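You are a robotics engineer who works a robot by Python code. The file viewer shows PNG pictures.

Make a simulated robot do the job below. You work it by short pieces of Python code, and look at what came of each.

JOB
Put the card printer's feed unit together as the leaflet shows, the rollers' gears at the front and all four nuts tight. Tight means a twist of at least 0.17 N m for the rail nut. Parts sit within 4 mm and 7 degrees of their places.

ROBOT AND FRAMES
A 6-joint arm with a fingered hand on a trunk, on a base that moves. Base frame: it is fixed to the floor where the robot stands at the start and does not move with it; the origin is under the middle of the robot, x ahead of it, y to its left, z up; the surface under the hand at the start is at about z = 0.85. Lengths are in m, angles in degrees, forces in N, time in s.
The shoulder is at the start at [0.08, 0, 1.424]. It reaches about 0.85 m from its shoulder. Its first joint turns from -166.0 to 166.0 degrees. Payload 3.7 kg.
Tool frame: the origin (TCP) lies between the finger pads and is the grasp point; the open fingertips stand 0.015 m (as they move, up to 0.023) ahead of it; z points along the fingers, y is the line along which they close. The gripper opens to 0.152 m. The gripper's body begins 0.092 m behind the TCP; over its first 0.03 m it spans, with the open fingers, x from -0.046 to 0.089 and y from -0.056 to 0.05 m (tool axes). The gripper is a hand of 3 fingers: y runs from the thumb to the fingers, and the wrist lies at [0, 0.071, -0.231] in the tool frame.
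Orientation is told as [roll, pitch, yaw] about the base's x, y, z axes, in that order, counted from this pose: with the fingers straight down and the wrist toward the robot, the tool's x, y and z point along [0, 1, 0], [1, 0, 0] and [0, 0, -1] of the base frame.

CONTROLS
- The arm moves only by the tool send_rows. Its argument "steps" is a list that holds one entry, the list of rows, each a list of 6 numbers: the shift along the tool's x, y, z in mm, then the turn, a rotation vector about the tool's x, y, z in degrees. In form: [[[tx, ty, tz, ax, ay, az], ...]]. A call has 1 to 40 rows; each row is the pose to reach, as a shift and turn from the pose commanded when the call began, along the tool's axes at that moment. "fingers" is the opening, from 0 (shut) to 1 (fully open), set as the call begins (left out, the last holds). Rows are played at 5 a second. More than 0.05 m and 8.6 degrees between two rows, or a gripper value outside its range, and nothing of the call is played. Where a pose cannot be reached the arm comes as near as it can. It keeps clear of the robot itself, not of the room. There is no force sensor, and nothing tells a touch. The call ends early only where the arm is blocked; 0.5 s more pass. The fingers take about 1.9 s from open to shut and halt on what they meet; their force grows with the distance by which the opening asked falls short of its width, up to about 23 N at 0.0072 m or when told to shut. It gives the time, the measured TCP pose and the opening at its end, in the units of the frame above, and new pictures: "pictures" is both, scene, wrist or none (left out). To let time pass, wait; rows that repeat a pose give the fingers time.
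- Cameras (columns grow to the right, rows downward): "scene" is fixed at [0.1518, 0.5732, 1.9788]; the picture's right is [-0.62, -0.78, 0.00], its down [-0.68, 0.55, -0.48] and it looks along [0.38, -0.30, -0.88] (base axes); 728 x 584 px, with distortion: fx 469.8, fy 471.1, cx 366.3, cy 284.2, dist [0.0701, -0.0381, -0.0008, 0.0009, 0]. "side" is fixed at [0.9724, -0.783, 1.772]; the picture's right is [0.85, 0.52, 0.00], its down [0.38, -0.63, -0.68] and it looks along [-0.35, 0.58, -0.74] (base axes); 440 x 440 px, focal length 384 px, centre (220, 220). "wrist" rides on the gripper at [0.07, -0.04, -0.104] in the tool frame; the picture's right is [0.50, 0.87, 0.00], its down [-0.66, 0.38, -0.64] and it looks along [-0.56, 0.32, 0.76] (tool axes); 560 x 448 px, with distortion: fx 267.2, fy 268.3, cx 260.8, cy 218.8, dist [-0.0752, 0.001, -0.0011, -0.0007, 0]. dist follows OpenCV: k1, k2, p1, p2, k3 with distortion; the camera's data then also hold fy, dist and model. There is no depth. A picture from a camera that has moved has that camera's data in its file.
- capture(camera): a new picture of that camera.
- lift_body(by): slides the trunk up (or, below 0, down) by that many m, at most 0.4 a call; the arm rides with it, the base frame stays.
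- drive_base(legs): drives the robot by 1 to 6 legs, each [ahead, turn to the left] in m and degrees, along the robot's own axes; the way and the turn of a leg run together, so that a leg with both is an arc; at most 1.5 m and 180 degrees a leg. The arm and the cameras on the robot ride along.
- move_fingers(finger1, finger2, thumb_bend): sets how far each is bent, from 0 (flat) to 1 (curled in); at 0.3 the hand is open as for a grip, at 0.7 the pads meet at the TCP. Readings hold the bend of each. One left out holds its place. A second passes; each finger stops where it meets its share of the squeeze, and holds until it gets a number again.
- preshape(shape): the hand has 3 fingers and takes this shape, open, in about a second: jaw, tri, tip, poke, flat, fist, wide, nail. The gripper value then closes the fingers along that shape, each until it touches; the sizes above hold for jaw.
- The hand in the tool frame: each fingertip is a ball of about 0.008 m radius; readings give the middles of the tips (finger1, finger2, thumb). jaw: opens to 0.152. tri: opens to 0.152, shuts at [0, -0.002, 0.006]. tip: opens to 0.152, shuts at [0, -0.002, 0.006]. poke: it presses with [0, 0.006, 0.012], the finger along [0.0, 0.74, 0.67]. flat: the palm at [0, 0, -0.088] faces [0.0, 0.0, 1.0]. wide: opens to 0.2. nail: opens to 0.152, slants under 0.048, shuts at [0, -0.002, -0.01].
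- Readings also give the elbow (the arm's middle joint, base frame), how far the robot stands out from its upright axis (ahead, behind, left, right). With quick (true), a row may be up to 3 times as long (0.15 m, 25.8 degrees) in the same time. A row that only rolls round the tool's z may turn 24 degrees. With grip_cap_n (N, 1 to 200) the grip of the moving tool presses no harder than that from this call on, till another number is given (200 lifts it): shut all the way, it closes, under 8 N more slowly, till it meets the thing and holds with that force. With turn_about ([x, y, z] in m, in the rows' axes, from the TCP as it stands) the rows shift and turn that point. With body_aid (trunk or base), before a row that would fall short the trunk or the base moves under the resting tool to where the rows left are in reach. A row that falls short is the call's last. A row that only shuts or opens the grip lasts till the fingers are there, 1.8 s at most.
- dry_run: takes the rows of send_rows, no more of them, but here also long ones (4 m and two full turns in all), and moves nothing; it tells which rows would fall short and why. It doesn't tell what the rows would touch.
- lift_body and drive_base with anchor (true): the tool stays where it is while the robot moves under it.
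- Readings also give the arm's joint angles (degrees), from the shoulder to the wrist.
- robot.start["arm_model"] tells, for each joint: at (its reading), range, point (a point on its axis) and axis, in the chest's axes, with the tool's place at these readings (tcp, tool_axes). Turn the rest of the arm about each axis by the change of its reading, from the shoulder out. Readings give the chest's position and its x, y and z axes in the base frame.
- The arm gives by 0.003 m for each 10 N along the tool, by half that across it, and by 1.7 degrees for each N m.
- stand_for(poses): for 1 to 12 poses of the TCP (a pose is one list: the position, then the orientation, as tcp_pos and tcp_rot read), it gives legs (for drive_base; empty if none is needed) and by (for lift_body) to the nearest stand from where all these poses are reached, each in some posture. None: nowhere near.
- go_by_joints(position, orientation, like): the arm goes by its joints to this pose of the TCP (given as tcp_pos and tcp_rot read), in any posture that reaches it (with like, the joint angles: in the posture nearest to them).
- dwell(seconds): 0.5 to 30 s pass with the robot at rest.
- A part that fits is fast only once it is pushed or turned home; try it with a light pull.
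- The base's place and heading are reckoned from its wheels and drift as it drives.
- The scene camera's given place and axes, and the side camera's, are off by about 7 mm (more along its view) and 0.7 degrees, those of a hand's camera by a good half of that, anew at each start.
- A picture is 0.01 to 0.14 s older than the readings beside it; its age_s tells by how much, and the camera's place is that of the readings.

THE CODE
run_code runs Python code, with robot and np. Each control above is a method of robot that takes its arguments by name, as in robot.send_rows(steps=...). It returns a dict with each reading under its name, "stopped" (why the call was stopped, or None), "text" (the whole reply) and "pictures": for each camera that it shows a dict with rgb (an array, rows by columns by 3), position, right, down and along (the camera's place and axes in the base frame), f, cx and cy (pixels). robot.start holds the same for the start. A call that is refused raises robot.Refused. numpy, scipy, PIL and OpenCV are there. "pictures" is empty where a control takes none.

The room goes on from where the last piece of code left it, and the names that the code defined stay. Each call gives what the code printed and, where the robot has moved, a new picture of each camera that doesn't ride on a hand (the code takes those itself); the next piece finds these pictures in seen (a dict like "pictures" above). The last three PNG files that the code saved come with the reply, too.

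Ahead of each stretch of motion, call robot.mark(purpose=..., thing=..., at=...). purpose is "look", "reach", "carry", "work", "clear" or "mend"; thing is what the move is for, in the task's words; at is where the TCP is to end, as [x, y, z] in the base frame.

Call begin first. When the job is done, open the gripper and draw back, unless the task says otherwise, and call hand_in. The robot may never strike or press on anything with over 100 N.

Request:
begin()

```text
The code runs in /workdir/runs/start0.
time_s: 0.0
tcp_pos: [0.5435, -0.2548, 1.0676]
tcp_rot: [0.0, 0.0, -0.1]
opening: 0.1518
shape: jaw
bend: [0.3, 0.3, 0.3]
fingertips: [[0.0736, 0.0424, 0.0056], [-0.0726, 0.0421, 0.0061], [0.0004, -0.0837, 0.0063]]
joint angles: [25.5, 76.9, 0.0, 2.3, -17.8, -115.2, -27.9]
elbow: [0.3878, -0.1487, 1.3768]
trunk travel left (down, up): [-0.784, 0.056]
robot x, y, heading: [0.0024, -0.0023, -0.0]
stands out: [0.674, 0.268, 0.304, 0.34]
chest position: [0.0, 0.0007, 1.4226]
chest axes: [[1.0, 0.0, 0.0], [0.0, 1.0, 0.0001], [0.0, -0.0001, 1.0]]
at 0 s; pictures: scene, side
```

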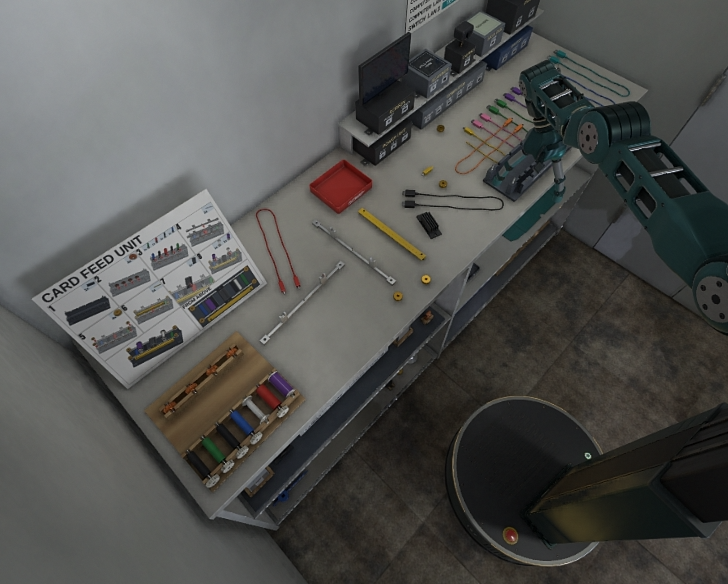

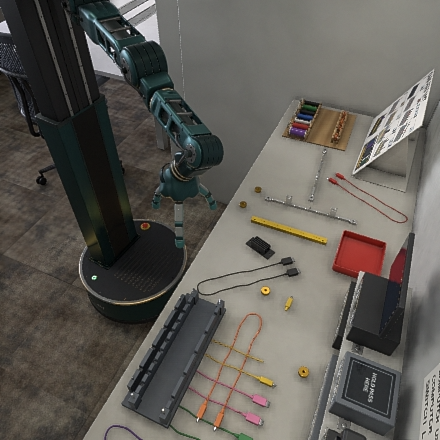

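```python
import numpy as np, cv2
from PIL import Image
print(robot.start.keys())
print(robot.start['arm_model'])
P=robot.start['pictures']
for k,v in P.items(): print(k,{a:(b if a!='rgb' else b.shape) for a,b in v.items()})
def save(rgb,name,box=None,s=1):
    im=Image.fromarray(rgb)
    if box: im=im.crop(box)
    if s!=1: im=im.resize((int(im.width*s),int(im.height*s)),Image.BICUBIC)
    im.save(name)
save(P['scene']['rgb'],'a.png',(20,180,280,400),5)
save(P['scene']['rgb'],'b.png',(130,320,330,500),6)
r=robot.capture(camera='wrist')
print(r['text'])
save(r['pictures']['wrist']['rgb'],'c.png',None,2)
```

```text
dict_keys(['stopped', 'text', 'time_s', 'tcp_pos', 'tcp_rot', 'opening', 'shape', 'bend', 'fingertips', 'joint angles', 'elbow', 'trunk travel left (down, up)', 'robot x, y, heading', 'stands out', 'chest position', 'chest axes', 'pictures', 'arm_model'])
{'at': [25.53, 76.9, 0.0, 2.29, -17.83, -115.17, -27.89], 'range': [[-164.0, 164.0], [-66.0, 124.0], [0.0, 0.0], [2.0, 147.0], [-164.0, 164.0], [-115.0, 55.0], [-172.0, 172.0]], 'point': [[0.0799, 0.0001, 0.0983], [0.0799, 0.0001, 0.0001], [0.1699, -0.0428, -0.0231], [0.3871, -0.1465, -0.0431], [0.4554, -0.1792, -0.0933], [0.6131, -0.2545, -0.1266], [0.5682, -0.2545, -0.1803]], 'axis': [[0.0, -0.0001, -1.0], [-0.4309, -0.9024, 0.0001], [0.0, 0.0, 0.0], [-0.4309, -0.9024, 0.0001], [0.8864, -0.4233, -0.1874], [-0.3584, -0.8838, 0.3008], [-0.6421, -0.0005, -0.7666]], 'slides': [False, False, False, False, False, False, False], 'tcp': [0.5426, -0.2546, -0.3572], 'tool_axes': [[-0.0002, 1.0, -0.0005], [1.0, 0.0002, 0.0009], [0.0009, -0.0005, -1.0]]}
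scene {'position': array([0.1518, 0.5732, 1.9788]), 'right': array([-0.6244, -0.7811,  0.    ]), 'down': array([-0.6841,  0.5468, -0.4828]), 'along': array([ 0.3771, -0.3014, -0.8757]), 'f': 469.8, 'cx': 366.3, 'cy': 284.2, 'fy': 471.1, 'dist': array([ 0.0701, -0.0381, -0.0008,  0.0009,  0.    ]), 'model': 'radial', 'age_s': 0.103, 'rgb': (584, 728, 3)}
wrist {'position': array([ 0.5026, -0.1849,  1.1691]), 'right': array([8.659e-01, 5.001e-01, 4.000e-04]), 'down': array([ 0.3828, -0.6633,  0.643 ]), 'along': array([ 0.3218, -0.5567, -0.7659]), 'f': 267.2, 'cx': 260.8, 'cy': 218.8, 'fy': 268.3, 'dist': array([-0.0752,  0.001 , -0.0011, -0.0007,  0.    ]), 'model': 'radial', 'age_s': 0.02, 'rgb': (448, 560, 3)}
side {'position': array([ 0.9724, -0.783 ,  1.772 ]), 'right': array([0.8546, 0.5192, 0.    ]), 'down': array([ 0.3817, -0.6282, -0.678 ]), 'along': array([-0.352 ,  0.5794, -0.7351]), 'f': 384.1, 'cx': 220.0, 'cy': 220.0, 'age_s': 0.097, 'rgb': (440, 440, 3)}
taken
at 0 s; pictures: a.png, b.png, c.png
```

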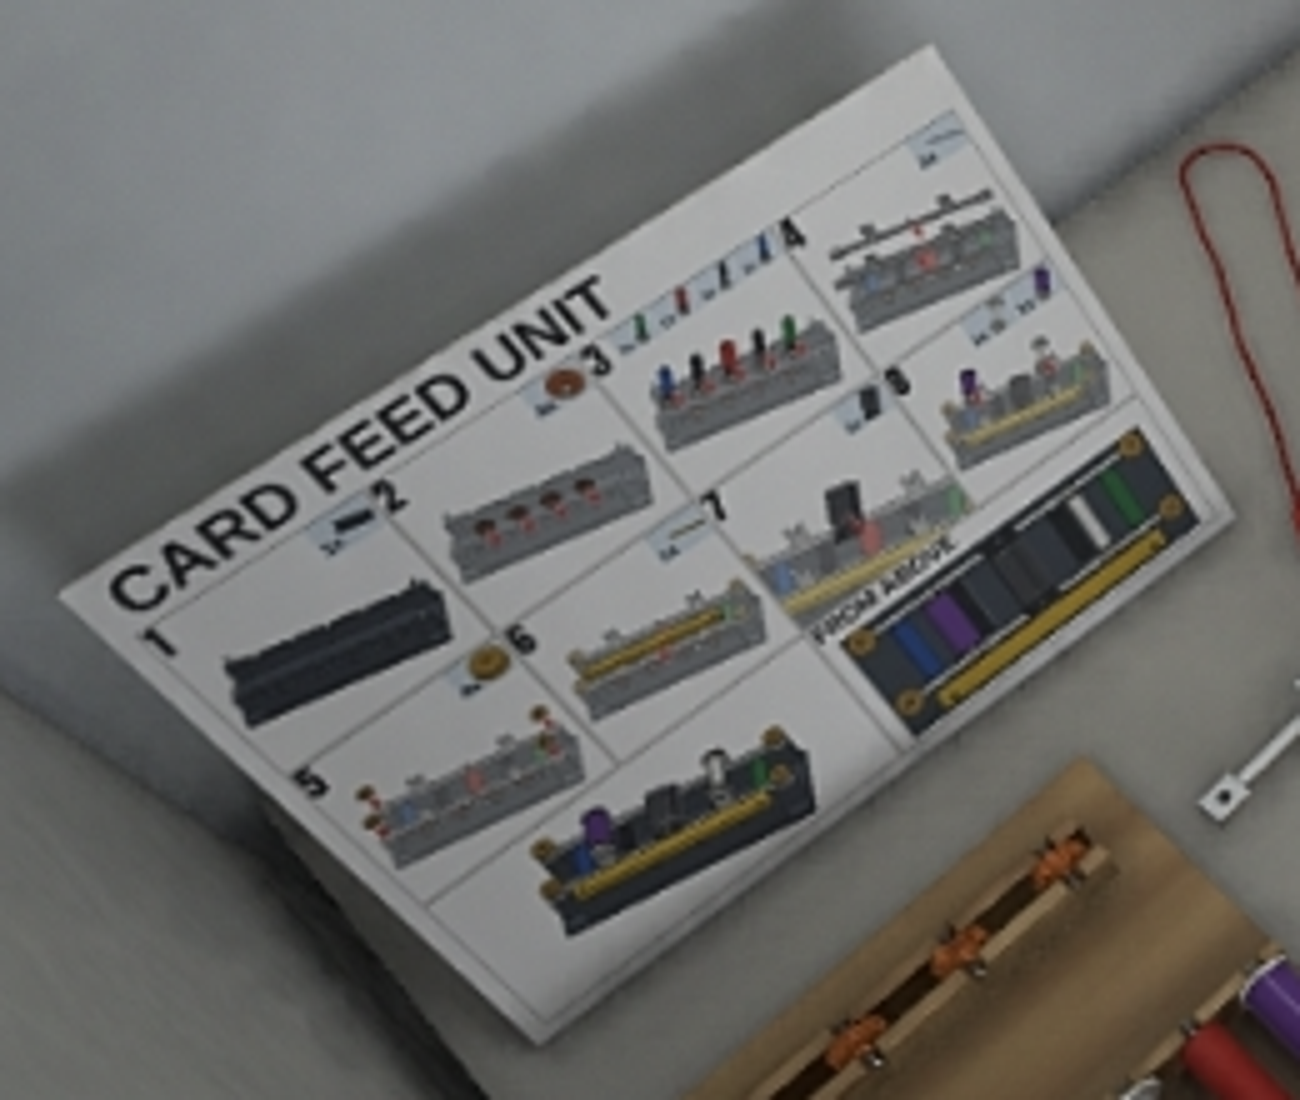

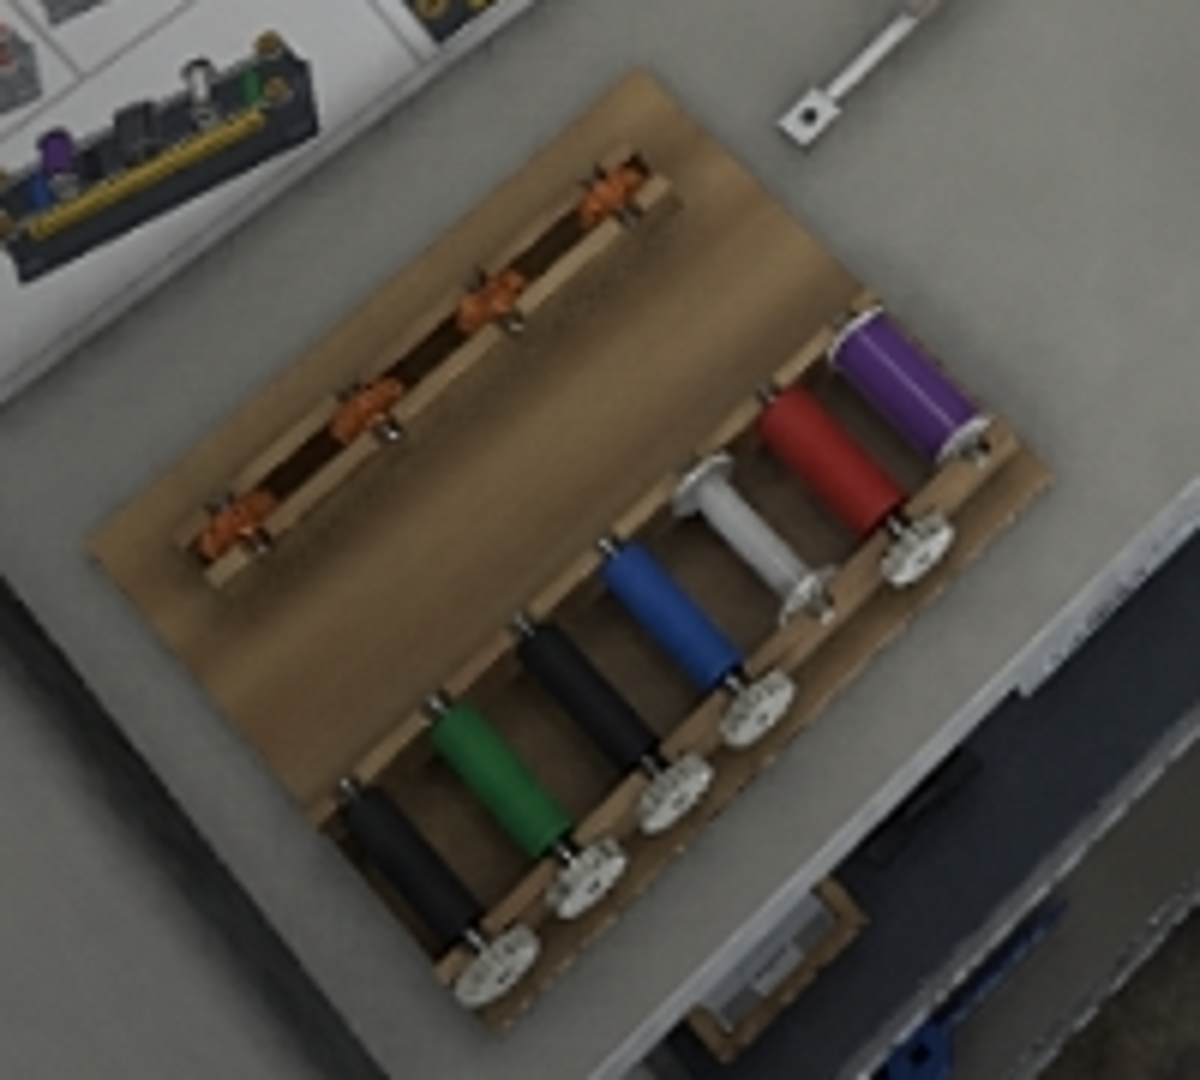

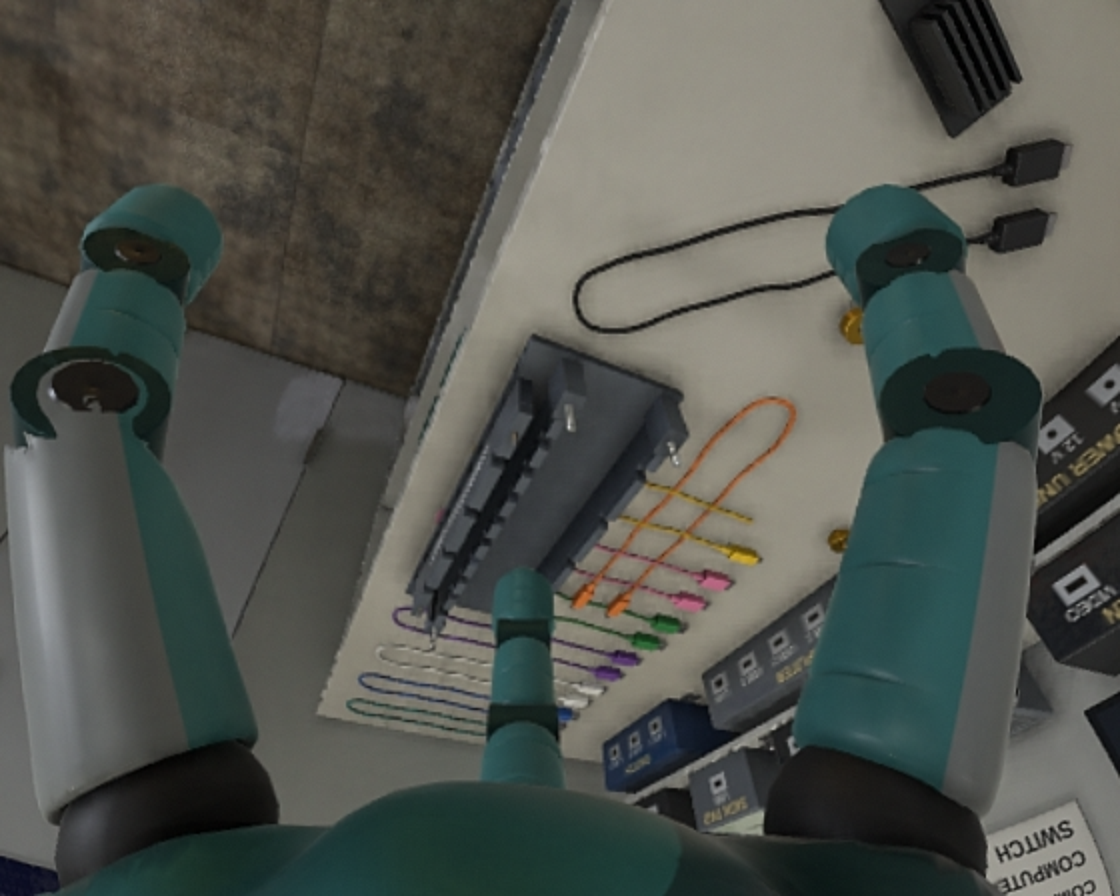

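```python
sc=P['scene']['rgb']
src=np.float32([[20+60/5,180+595/5],[20+932/5,180+44/5],[20+1237/5,180+516/5],[20+540/5,180+1045/5]])-0.5
dst=np.float32([[0,0],[1600,0],[1600,1100],[0,1100]])
H=cv2.getPerspectiveTransform(src,dst)
save(cv2.warpPerspective(sc,H,(1600,1100),flags=cv2.INTER_LANCZOS4),'a.png')
save(sc,'b.png',(250,110,520,360),5)
save(P['side']['rgb'],'c.png',(100,160,400,440),4.5)
```

```text
at 0 s; pictures: a.png, b.png, c.png
```

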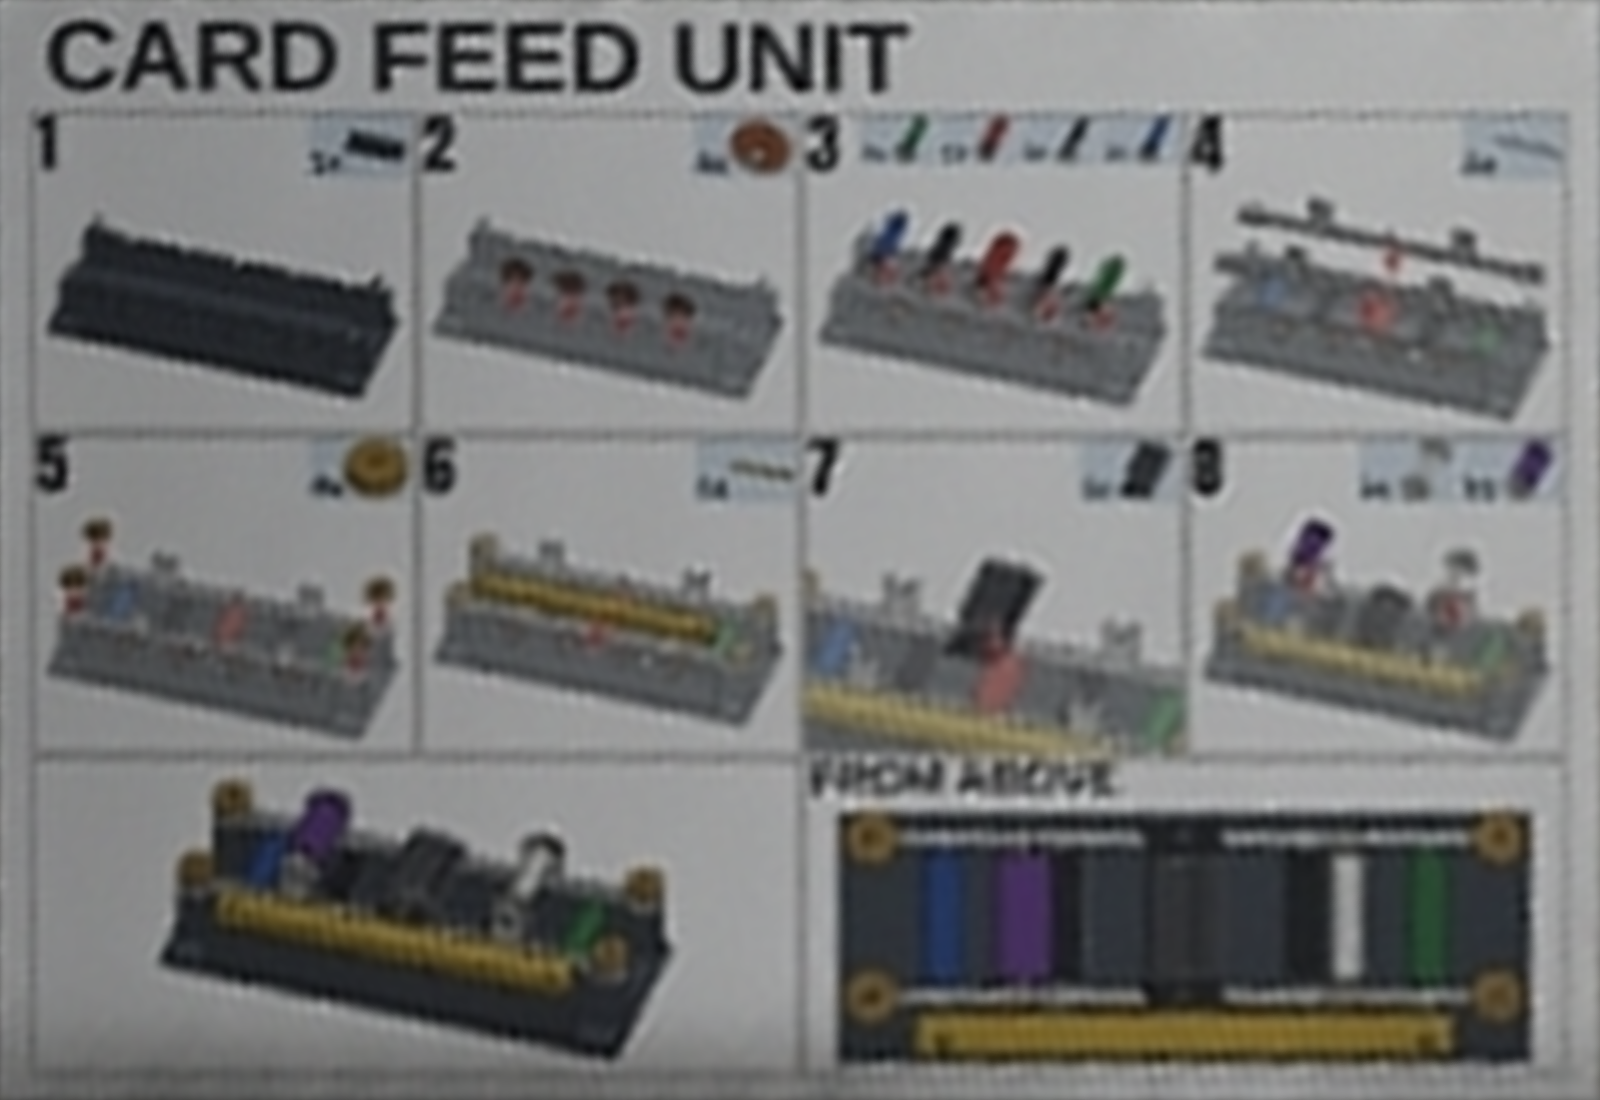

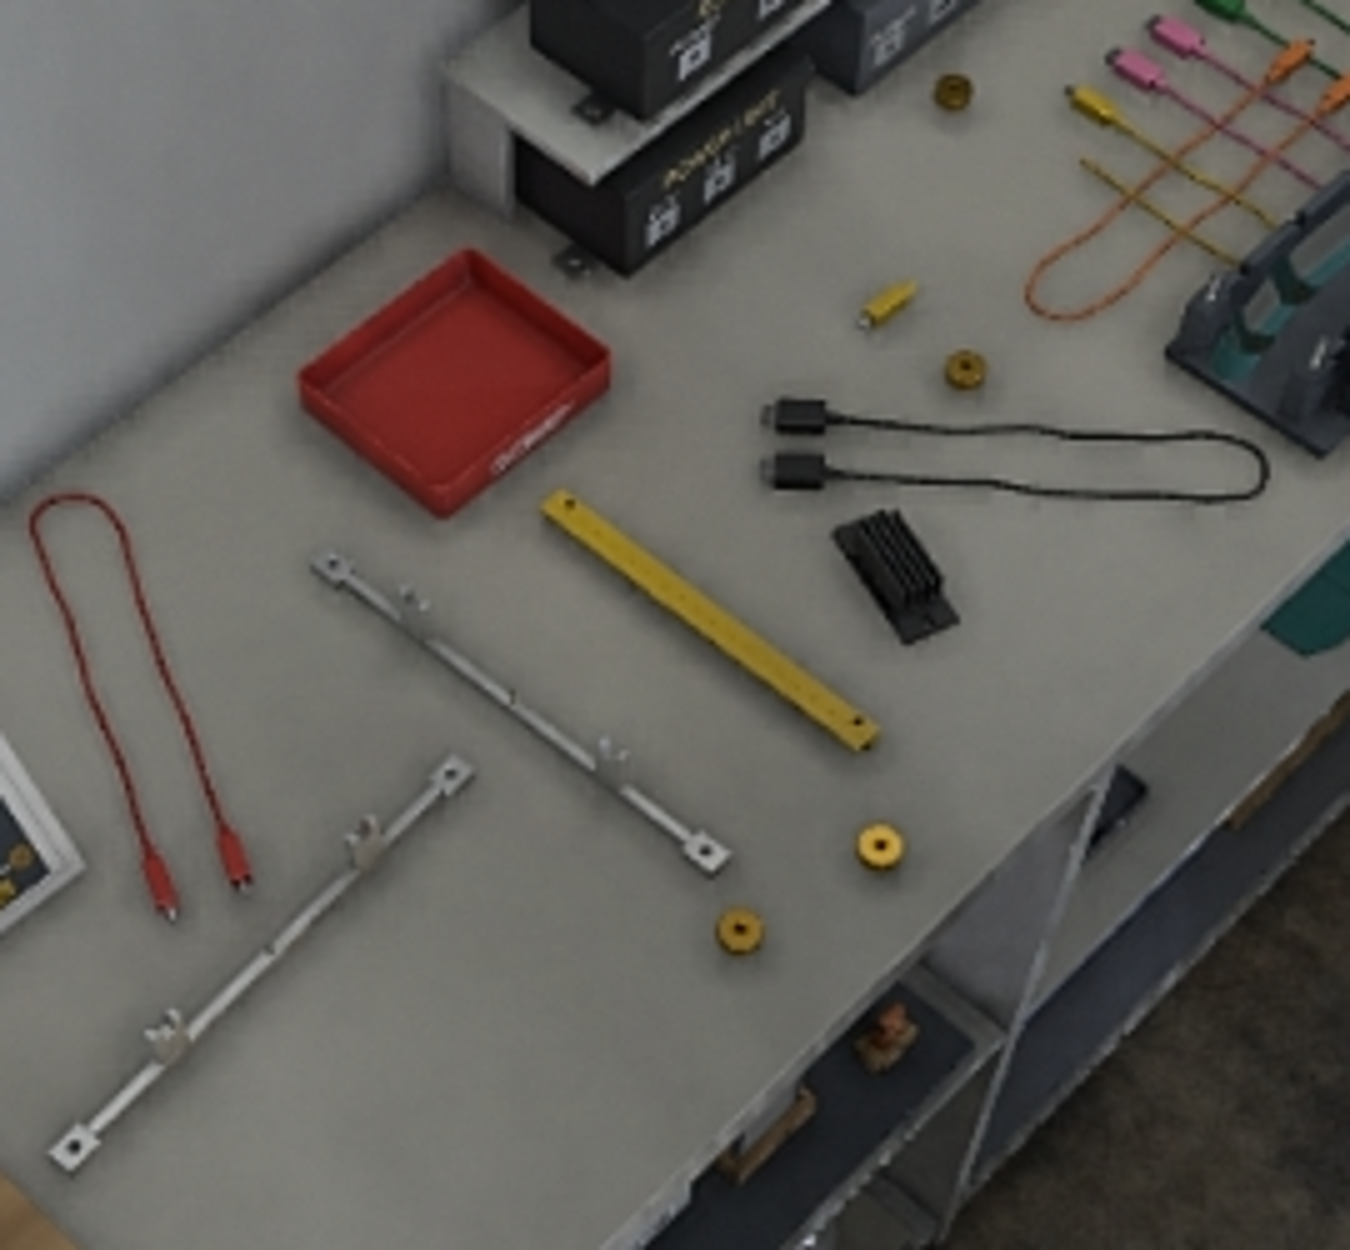

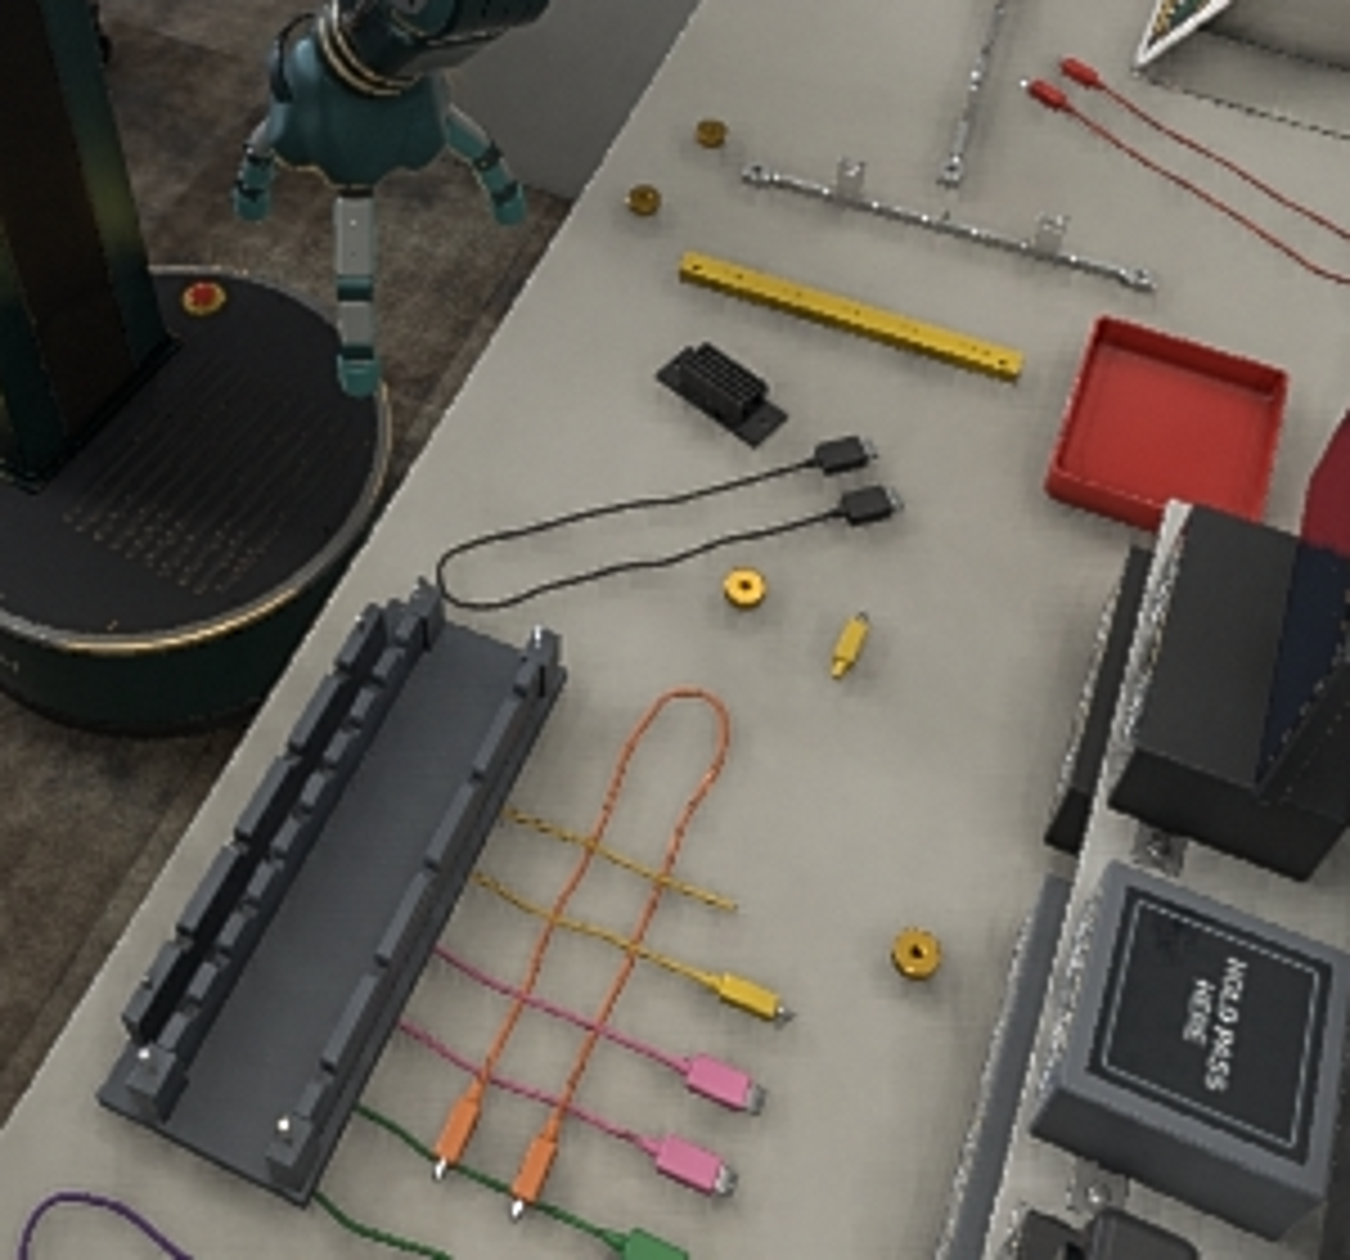

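```python
from scipy.spatial.transform import Rotation as Rot
def K(c):
    return np.array([[c['f'],0,c['cx']],[0,c.get('fy',c['f']),c['cy']],[0,0,1.]]), np.array(c.get('dist',np.zeros(5)),float)
def Rc(c):
    R=np.array([c['right'],c['down'],c['along']],float)
    u,s,vt=np.linalg.svd(R); return u@vt
def proj(c,X):
    X=np.asarray(X,float); sh=X.shape[:-1]
    q=(X.reshape(-1,3)-c['position'])@Rc(c).T
    k,d=K(c)
    x=q[:,0]/q[:,2]; y=q[:,1]/q[:,2]; r2=x*x+y*y
    rad=1+d[0]*r2+d[1]*r2**2+d[4]*r2**3
    xd=x*rad+2*d[2]*x*y+d[3]*(r2+2*x*x); yd=y*rad+d[2]*(r2+2*y*y)+2*d[3]*x*y
    uv=np.stack([k[0,0]*xd+k[0,2],k[1,1]*yd+k[1,2]],-1)
    uv[(q[:,2]<=0.005)|(r2>3.5)]=-1e4
    return uv.reshape(sh+(2,))
def ray(c,uv):
    k,d=K(c)
    p=cv2.undistortPointsIter(np.array([[uv]],float),k,d,None,None,(3,100,1e-10))[0,0]
    v=np.array([p[0],p[1],1])@Rc(c); return v/np.linalg.norm(v)
def onz(c,uv,z):
    v=ray(c,uv); o=np.array(c['position']); return o+v*(z-o[2])/v[2]
def tri(obs):
    A=np.zeros((3,3));b=np.zeros(3)
    for c,uv in obs:
        v=ray(c,uv);M=np.eye(3)-np.outer(v,v);A+=M;b+=M@c['position']
    X=np.linalg.solve(A,b)
    return X,[np.round(proj(c,X)-uv,1) for c,uv in obs]
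def ortho(c,x0,x1,y0,y1,z,res,name=None,grid=0.05,gain=1.0):
    # image: up=+x, left=+y
    xs=np.arange(x1,x0,-res); ys=np.arange(y1,y0,-res)
    X=np.stack(list(np.meshgrid(xs,ys,indexing='ij'))+[np.full((len(xs),len(ys)),z)],-1)
    uv=proj(c,X).astype(np.float32)
    im=cv2.remap(c['rgb'],uv[...,0],uv[...,1],cv2.INTER_CUBIC)
    if gain!=1: im=np.clip(255*(im/255.)**(1/gain),0,255).astype(np.uint8)
    if grid:
        for gx in np.arange(np.ceil(x0/grid)*grid,x1,grid):
            r=int(round((x1-gx)/res)); cv2.line(im,(0,r),(12,r),(255,255,0),1); cv2.putText(im,'%.3f'%gx,(14,r+4),0,0.4,(255,255,0),1)
            for gy in np.arange(np.ceil(y0/grid)*grid,y1,grid):
                cc=int(round((y1-gy)/res)); cv2.drawMarker(im,(cc,r),(0,255,255),0,5,1)
        for gy in np.arange(np.ceil(y0/grid)*grid,y1,grid):
            cc=int(round((y1-gy)/res)); cv2.putText(im,'%.3f'%gy,(cc-20,12),0,0.4,(255,255,0),1)
    if name: Image.fromarray(im).save(name)
    return im
S0=P['scene'];D0=P['side'];W0=r['pictures']['wrist']
ortho(S0,0.35,1.15,-0.85,1.05,0.85,0.001,'a.png',0.1)
ortho(D0,0.35,1.15,-0.85,1.05,0.85,0.001,'b.png',0.1)
def s_(u,v): return (250+u/5-0.4,110+v/5-0.4)
def d_(u,v): return (100+u/4.5-0.39,160+v/4.5-0.39)
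for n,a,b in [('nutA',(740,929),(711,128)),('nutB',(880,845),(644,196)),('nutC',(965,367),(745,585)),('nutD',(954,88),(916,951)),('cov1',(570,503),(1003,361)),('cov2',(857,720),(697,267)),('r1a',(333,565),(1136,277)),('r1b',(706,850),(757,174)),('r2a',(451,773),(951,172))]:
    print(n,tri([(S0,s_(*a)),(D0,d_(*b))]))
```

```text
nutA (array([0.56156427, 0.1418015 , 0.84996554]), [array([-1.3, -0.5]), array([-1.1,  0.1])])
nutB (array([0.55311599, 0.04800515, 0.8501707 ]), [array([-1.4, -0.5]), array([-1.2,  0. ])])
nutC (array([ 0.7728094 , -0.21990816,  0.8504874 ]), [array([-1.4, -0.5]), array([-1.6,  0.1])])
nutD (array([ 0.95262992, -0.37632895,  0.85045543]), [array([-1.3, -0.6]), array([-2.1,  0.1])])
cov1 (array([0.84432015, 0.03469928, 0.85014399]), [array([-1.2, -0.7]), array([-1.3,  0.2])])
cov2 (array([0.62172436, 0.00358784, 0.8504688 ]), [array([-1.4, -0.5]), array([-1.3,  0.1])])
r1a (array([0.89892523, 0.16882425, 0.84238105]), [array([-0.6, -0.4]), array([-0.6,  0.1])])
r1b (array([0.61319149, 0.12139934, 0.8425314 ]), [array([-1.2, -0.5]), array([-1. ,  0.1])])
r2a (array([0.74094018, 0.20141843, 0.84245538]), [array([-0.9, -0.5]), array([-0.8,  0.1])])
at 0 s; pictures: a.png, b.png
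```

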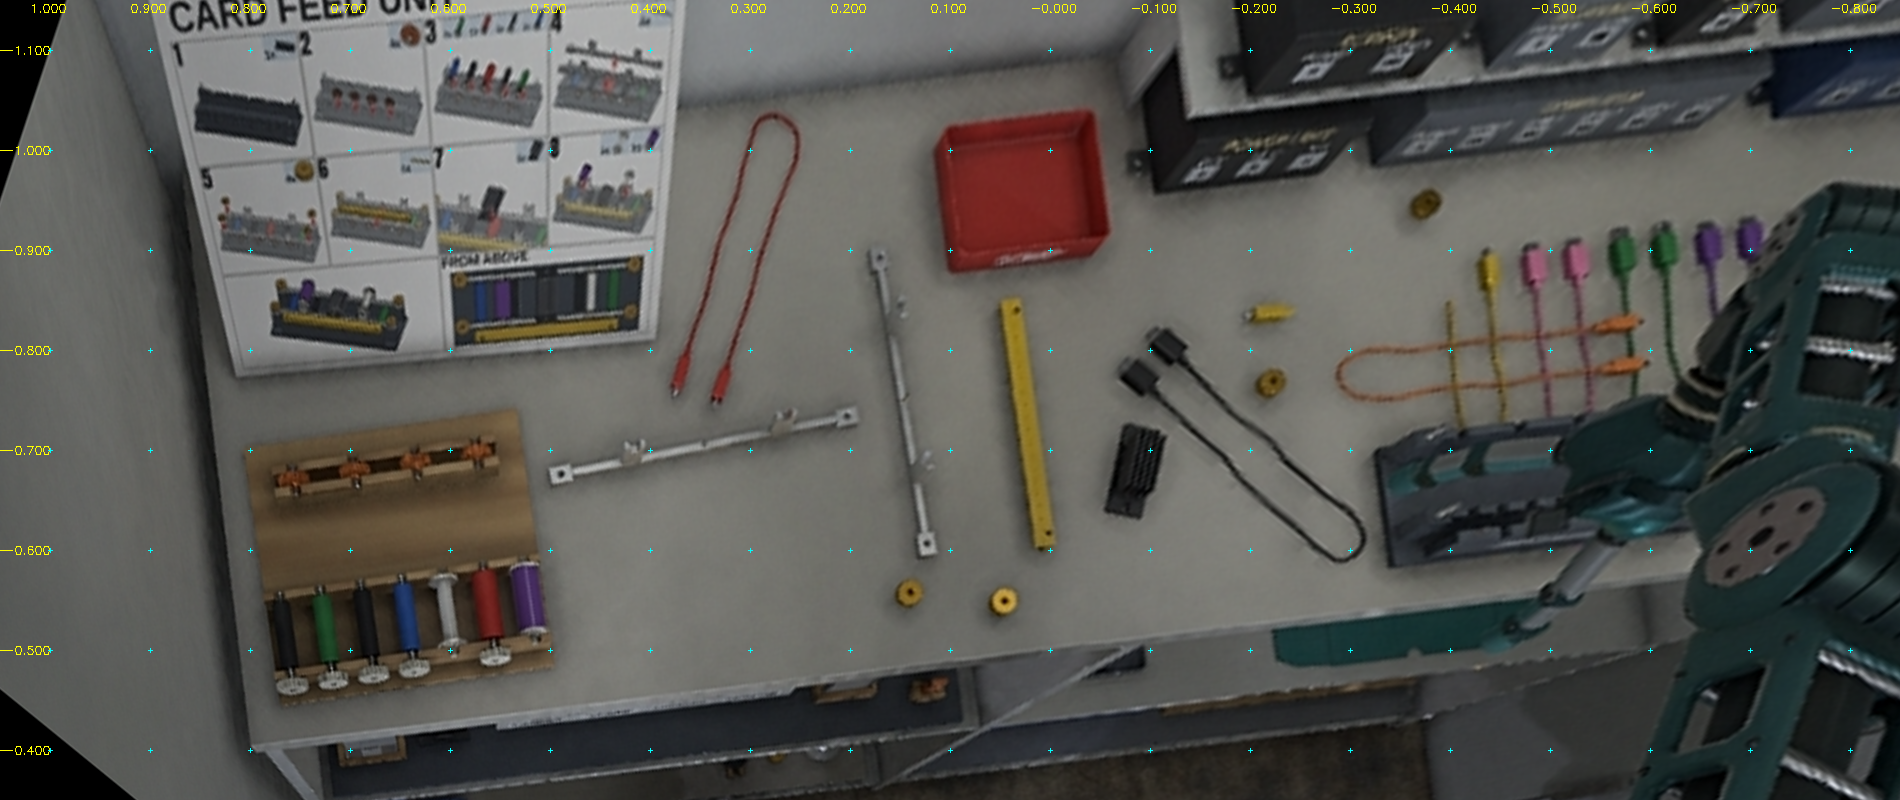

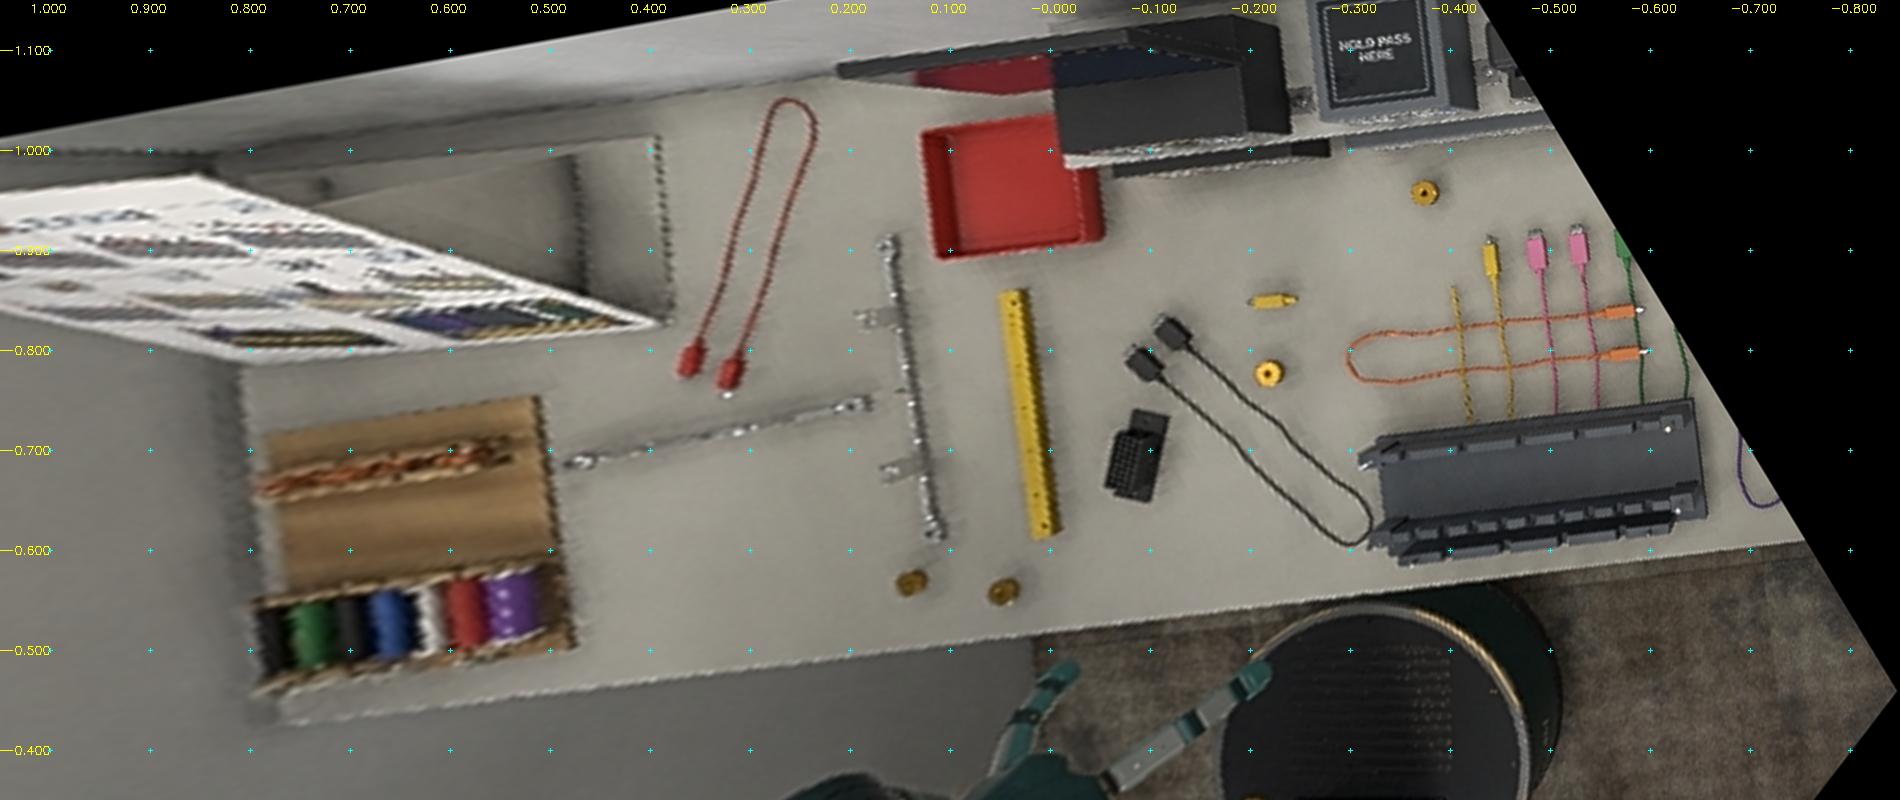

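```python
AM=robot.start['arm_model']
q0=np.array(AM['at']); QR=np.array(AM['range']); PT=np.array(AM['point']); AX=np.array(AM['axis'])
R0=np.array([[0,1,0],[1,0,0],[0,0,-1.]]).T
def Rrpy(rpy): return Rot.from_euler('xyz',rpy,degrees=True).as_matrix()@R0
def rpyR(R): return Rot.from_matrix(R@R0.T).as_euler('xyz',degrees=True)
def Rz(a): return Rot.from_euler('z',a,degrees=True).as_matrix()
TA=np.array(AM['tool_axes']).T; u,s,vt=np.linalg.svd(TA); TA=u@vt
JI=[0,1,3,4,5,6]
def rod(a,t):
    a=a/np.linalg.norm(a);Kx=np.array([[0,-a[2],a[1]],[a[2],0,-a[0]],[-a[1],a[0],0]]);return np.eye(3)+np.sin(t)*Kx+(1-np.cos(t))*Kx@Kx
def fk(q,full=False):
    R=np.eye(3);t=np.zeros(3);ps=[];axs=[]
    for i in JI:
        ps.append(R@PT[i]+t);axs.append(R@AX[i])
        Ri=rod(AX[i],np.radians(q[i]-q0[i]))
        t=t+R@(PT[i]-Ri@PT[i]);R=R@Ri
    p=R@np.array(AM['tcp'])+t
    if full: return p,R@TA,np.array(ps),np.array(axs)
    return p,R@TA
def ik(p,R,q,it=60):
    q=np.array(q,float)
    for k in range(it):
        pp,RR,ps,axs=fk(q,True)
        e=np.r_[p-pp,0.3*Rot.from_matrix(R@RR.T).as_rotvec()]
        if np.linalg.norm(e)<2e-5: break
        J=np.vstack([np.cross(axs,pp-ps).T,0.3*axs.T])
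        d=J.T@np.linalg.solve(J@J.T+2e-5*np.eye(6),e)
        m=np.abs(d).max()
        if m>0.3:d*=0.3/m
        q[JI]+=np.degrees(d); q=np.clip(q,QR[:,0],QR[:,1])
    return q,np.linalg.norm(e)
print({k:v for k,v in W0.items() if k!='rgb'})
print(r.keys())
for dz in [-0.55,-0.45,-0.35]:
  for rad in [0.3,0.35,0.4,0.45,0.5,0.55,0.6,0.65]:
    p=np.array([0.08+rad,0,dz]); res=[]
    # sweep from yaw 90
    q,e=ik(p,Rrpy([0,0,90]),[0,60,0,50,40,-70,70],200)
    if e>1e-3: q,e=ik(p,Rrpy([0,0,90]),[0,60,0,50,-40,-70,-70],200)
    s=''
    for sg in (1,-1):
        qq=q.copy();y=90;last=None
        while abs(y)<400:
            qn,e=ik(p,Rrpy([0,0,y]),qq)
            if e>1e-3: break
            qq=qn;last=y;y+=5*sg
        s+=f' {last} {np.round(qq[JI])}'
    print(dz,rad,np.round(q[JI]),s)
```

```text
{'position': array([ 0.5026, -0.1849,  1.1691]), 'right': array([8.659e-01, 5.001e-01, 4.000e-04]), 'down': array([ 0.3828, -0.6633,  0.643 ]), 'along': array([ 0.3218, -0.5567, -0.7659]), 'f': 267.2, 'cx': 260.8, 'cy': 218.8, 'fy': 268.3, 'dist': array([-0.0752,  0.001 , -0.0011, -0.0007,  0.    ]), 'model': 'radial', 'age_s': 0.02}
dict_keys(['stopped', 'text', 'taken', 'pictures'])
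-0.55 0.3 [ -13.    2.  100.  -41. -108.  -88.]  170 [  -3.  -11.  114.   -9.  -63. -166.] 80 [ -13.    4.   98.  -40. -113.  -80.]
-0.55 0.35 [ -11.   10.   90.  -41. -105.  -88.]  170 [  -2.   -3.  106.   -9.  -64. -166.] 75 [ -10.   13.   86.  -39. -113.  -76.]
-0.55 0.4 [ -10.   19.   77.  -40. -101.  -86.]  170 [  -2.    5.   96.   -9.  -62. -167.] 60 [  -8.   25.   67.  -34. -115.  -60.]
-0.55 0.45 [ -9.  29.  61. -40. -95. -83.]  170 [  -2.   14.   84.   -9.  -59. -166.] 20 [  -3.   53.   12.  -11. -104.  -16.]
-0.55 0.5 [ -8.  43.  34. -40. -85. -75.]  170 [  -2.   23.   70.   -9.  -54. -166.] 80 [ -8.  52.  15. -38. -83. -62.]
-0.55 0.55 [ -7.  56.   9. -39. -75. -69.]  None [ -7.  56.   9. -39. -75. -69.] None [ -7.  56.   9. -39. -75. -69.]
-0.55 0.6 [ -7.  51.  26. -36. -83. -78.]  None [ -7.  51.  26. -36. -83. -78.] None [ -7.  51.  26. -36. -83. -78.]
-0.55 0.65 [ -6.  56.  19. -33. -81. -77.]  None [ -6.  56.  19. -33. -81. -77.] None [ -6.  56.  19. -33. -81. -77.]
-0.45 0.3 [ -14.    6.  118.  -49. -115. -105.]  None [ -14.    6.  118.  -49. -115. -105.] None [ -14.    6.  118.  -49. -115. -105.]
-0.45 0.35 [ -11.   14.  107.  -47. -115. -103.]  None [ -11.   14.  107.  -47. -115. -103.] None [ -11.   14.  107.  -47. -115. -103.]
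-0.45 0.4 [ -10.   21.   95.  -45. -115. -101.]  None [ -10.   21.   95.  -45. -115. -101.] None [ -10.   21.   95.  -45. -115. -101.]
-0.45 0.45 [  -9.   29.   81.  -43. -111.  -97.]  170 [  -2.   17.  102.   -8.  -80. -169.] 85 [  -9.   31.   79.  -43. -114.  -93.]
-0.45 0.5 [  -8.   39.   64.  -41. -105.  -92.]  170 [  -2.   25.   89.   -8.  -75. -169.] 65 [  -7.   46.   50.  -37. -115.  -68.]
-0.45 0.55 [ -7.  53.  35. -40. -93. -83.]  170 [  -1.   34.   73.   -8.  -68. -168.] 80 [ -7.  63.  14. -38. -90. -68.]
-0.45 0.6 [ -7.  69.   2. -38. -79. -73.]  None [ -7.  69.   2. -38. -79. -73.] None [ -7.  69.   2. -38. -79. -73.]
-0.45 0.65 [ -6.  63.  19. -35. -87. -81.]  None [ -6.  63.  19. -35. -87. -81.] None [ -6.  63.  19. -35. -87. -81.]
-0.35 0.3 [ -15.   19.  130.  -68. -115. -132.]  None [ -15.   19.  130.  -68. -115. -132.] None [ -15.   19.  130.  -68. -115. -132.]
-0.35 0.35 [ -13.   24.  118.  -61. -115. -125.]  None [ -13.   24.  118.  -61. -115. -125.] None [ -13.   24.  118.  -61. -115. -125.]
-0.35 0.4 [ -11.   30.  106.  -55. -115. -118.]  None [ -11.   30.  106.  -55. -115. -118.] None [ -11.   30.  106.  -55. -115. -118.]
-0.35 0.45 [  -9.   36.   93.  -50. -115. -112.]  None [  -9.   36.   93.  -50. -115. -112.] None [  -9.   36.   93.  -50. -115. -112.]
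-0.35 0.5 [  -8.   44.   77.  -46. -115. -105.]  None [  -8.   44.   77.  -46. -115. -105.] None [  -8.   44.   77.  -46. -115. -105.]
-0.35 0.55 [  -7.   54.   56.  -43. -109.  -97.]  170 [  -1.   40.   85.   -7.  -85. -171.] 75 [  -7.   59.   45.  -41. -114.  -82.]
-0.35 0.6 [ -7.  78.   3. -39. -87. -79.]  None [ -7.  78.   3. -39. -87. -79.] None [ -7.  78.   3. -39. -87. -79.]
-0.35 0.65 [ -6.  70.  22. -37. -95. -86.]  None [ -6.  70.  22. -37. -95. -86.] None [ -6.  70.  22. -37. -95. -86.]
at 0 s; pictures: none, as the robot has not moved
```

```python
save(sc,'a.png',(180,300,728,584),3)
save(P['side']['rgb'],'b.png',(0,0,260,340),4)
save(W0['rgb'],'c.png',(180,150,380,340),7)
```

```text
at 0 s; pictures: a.png, b.png, c.png
```

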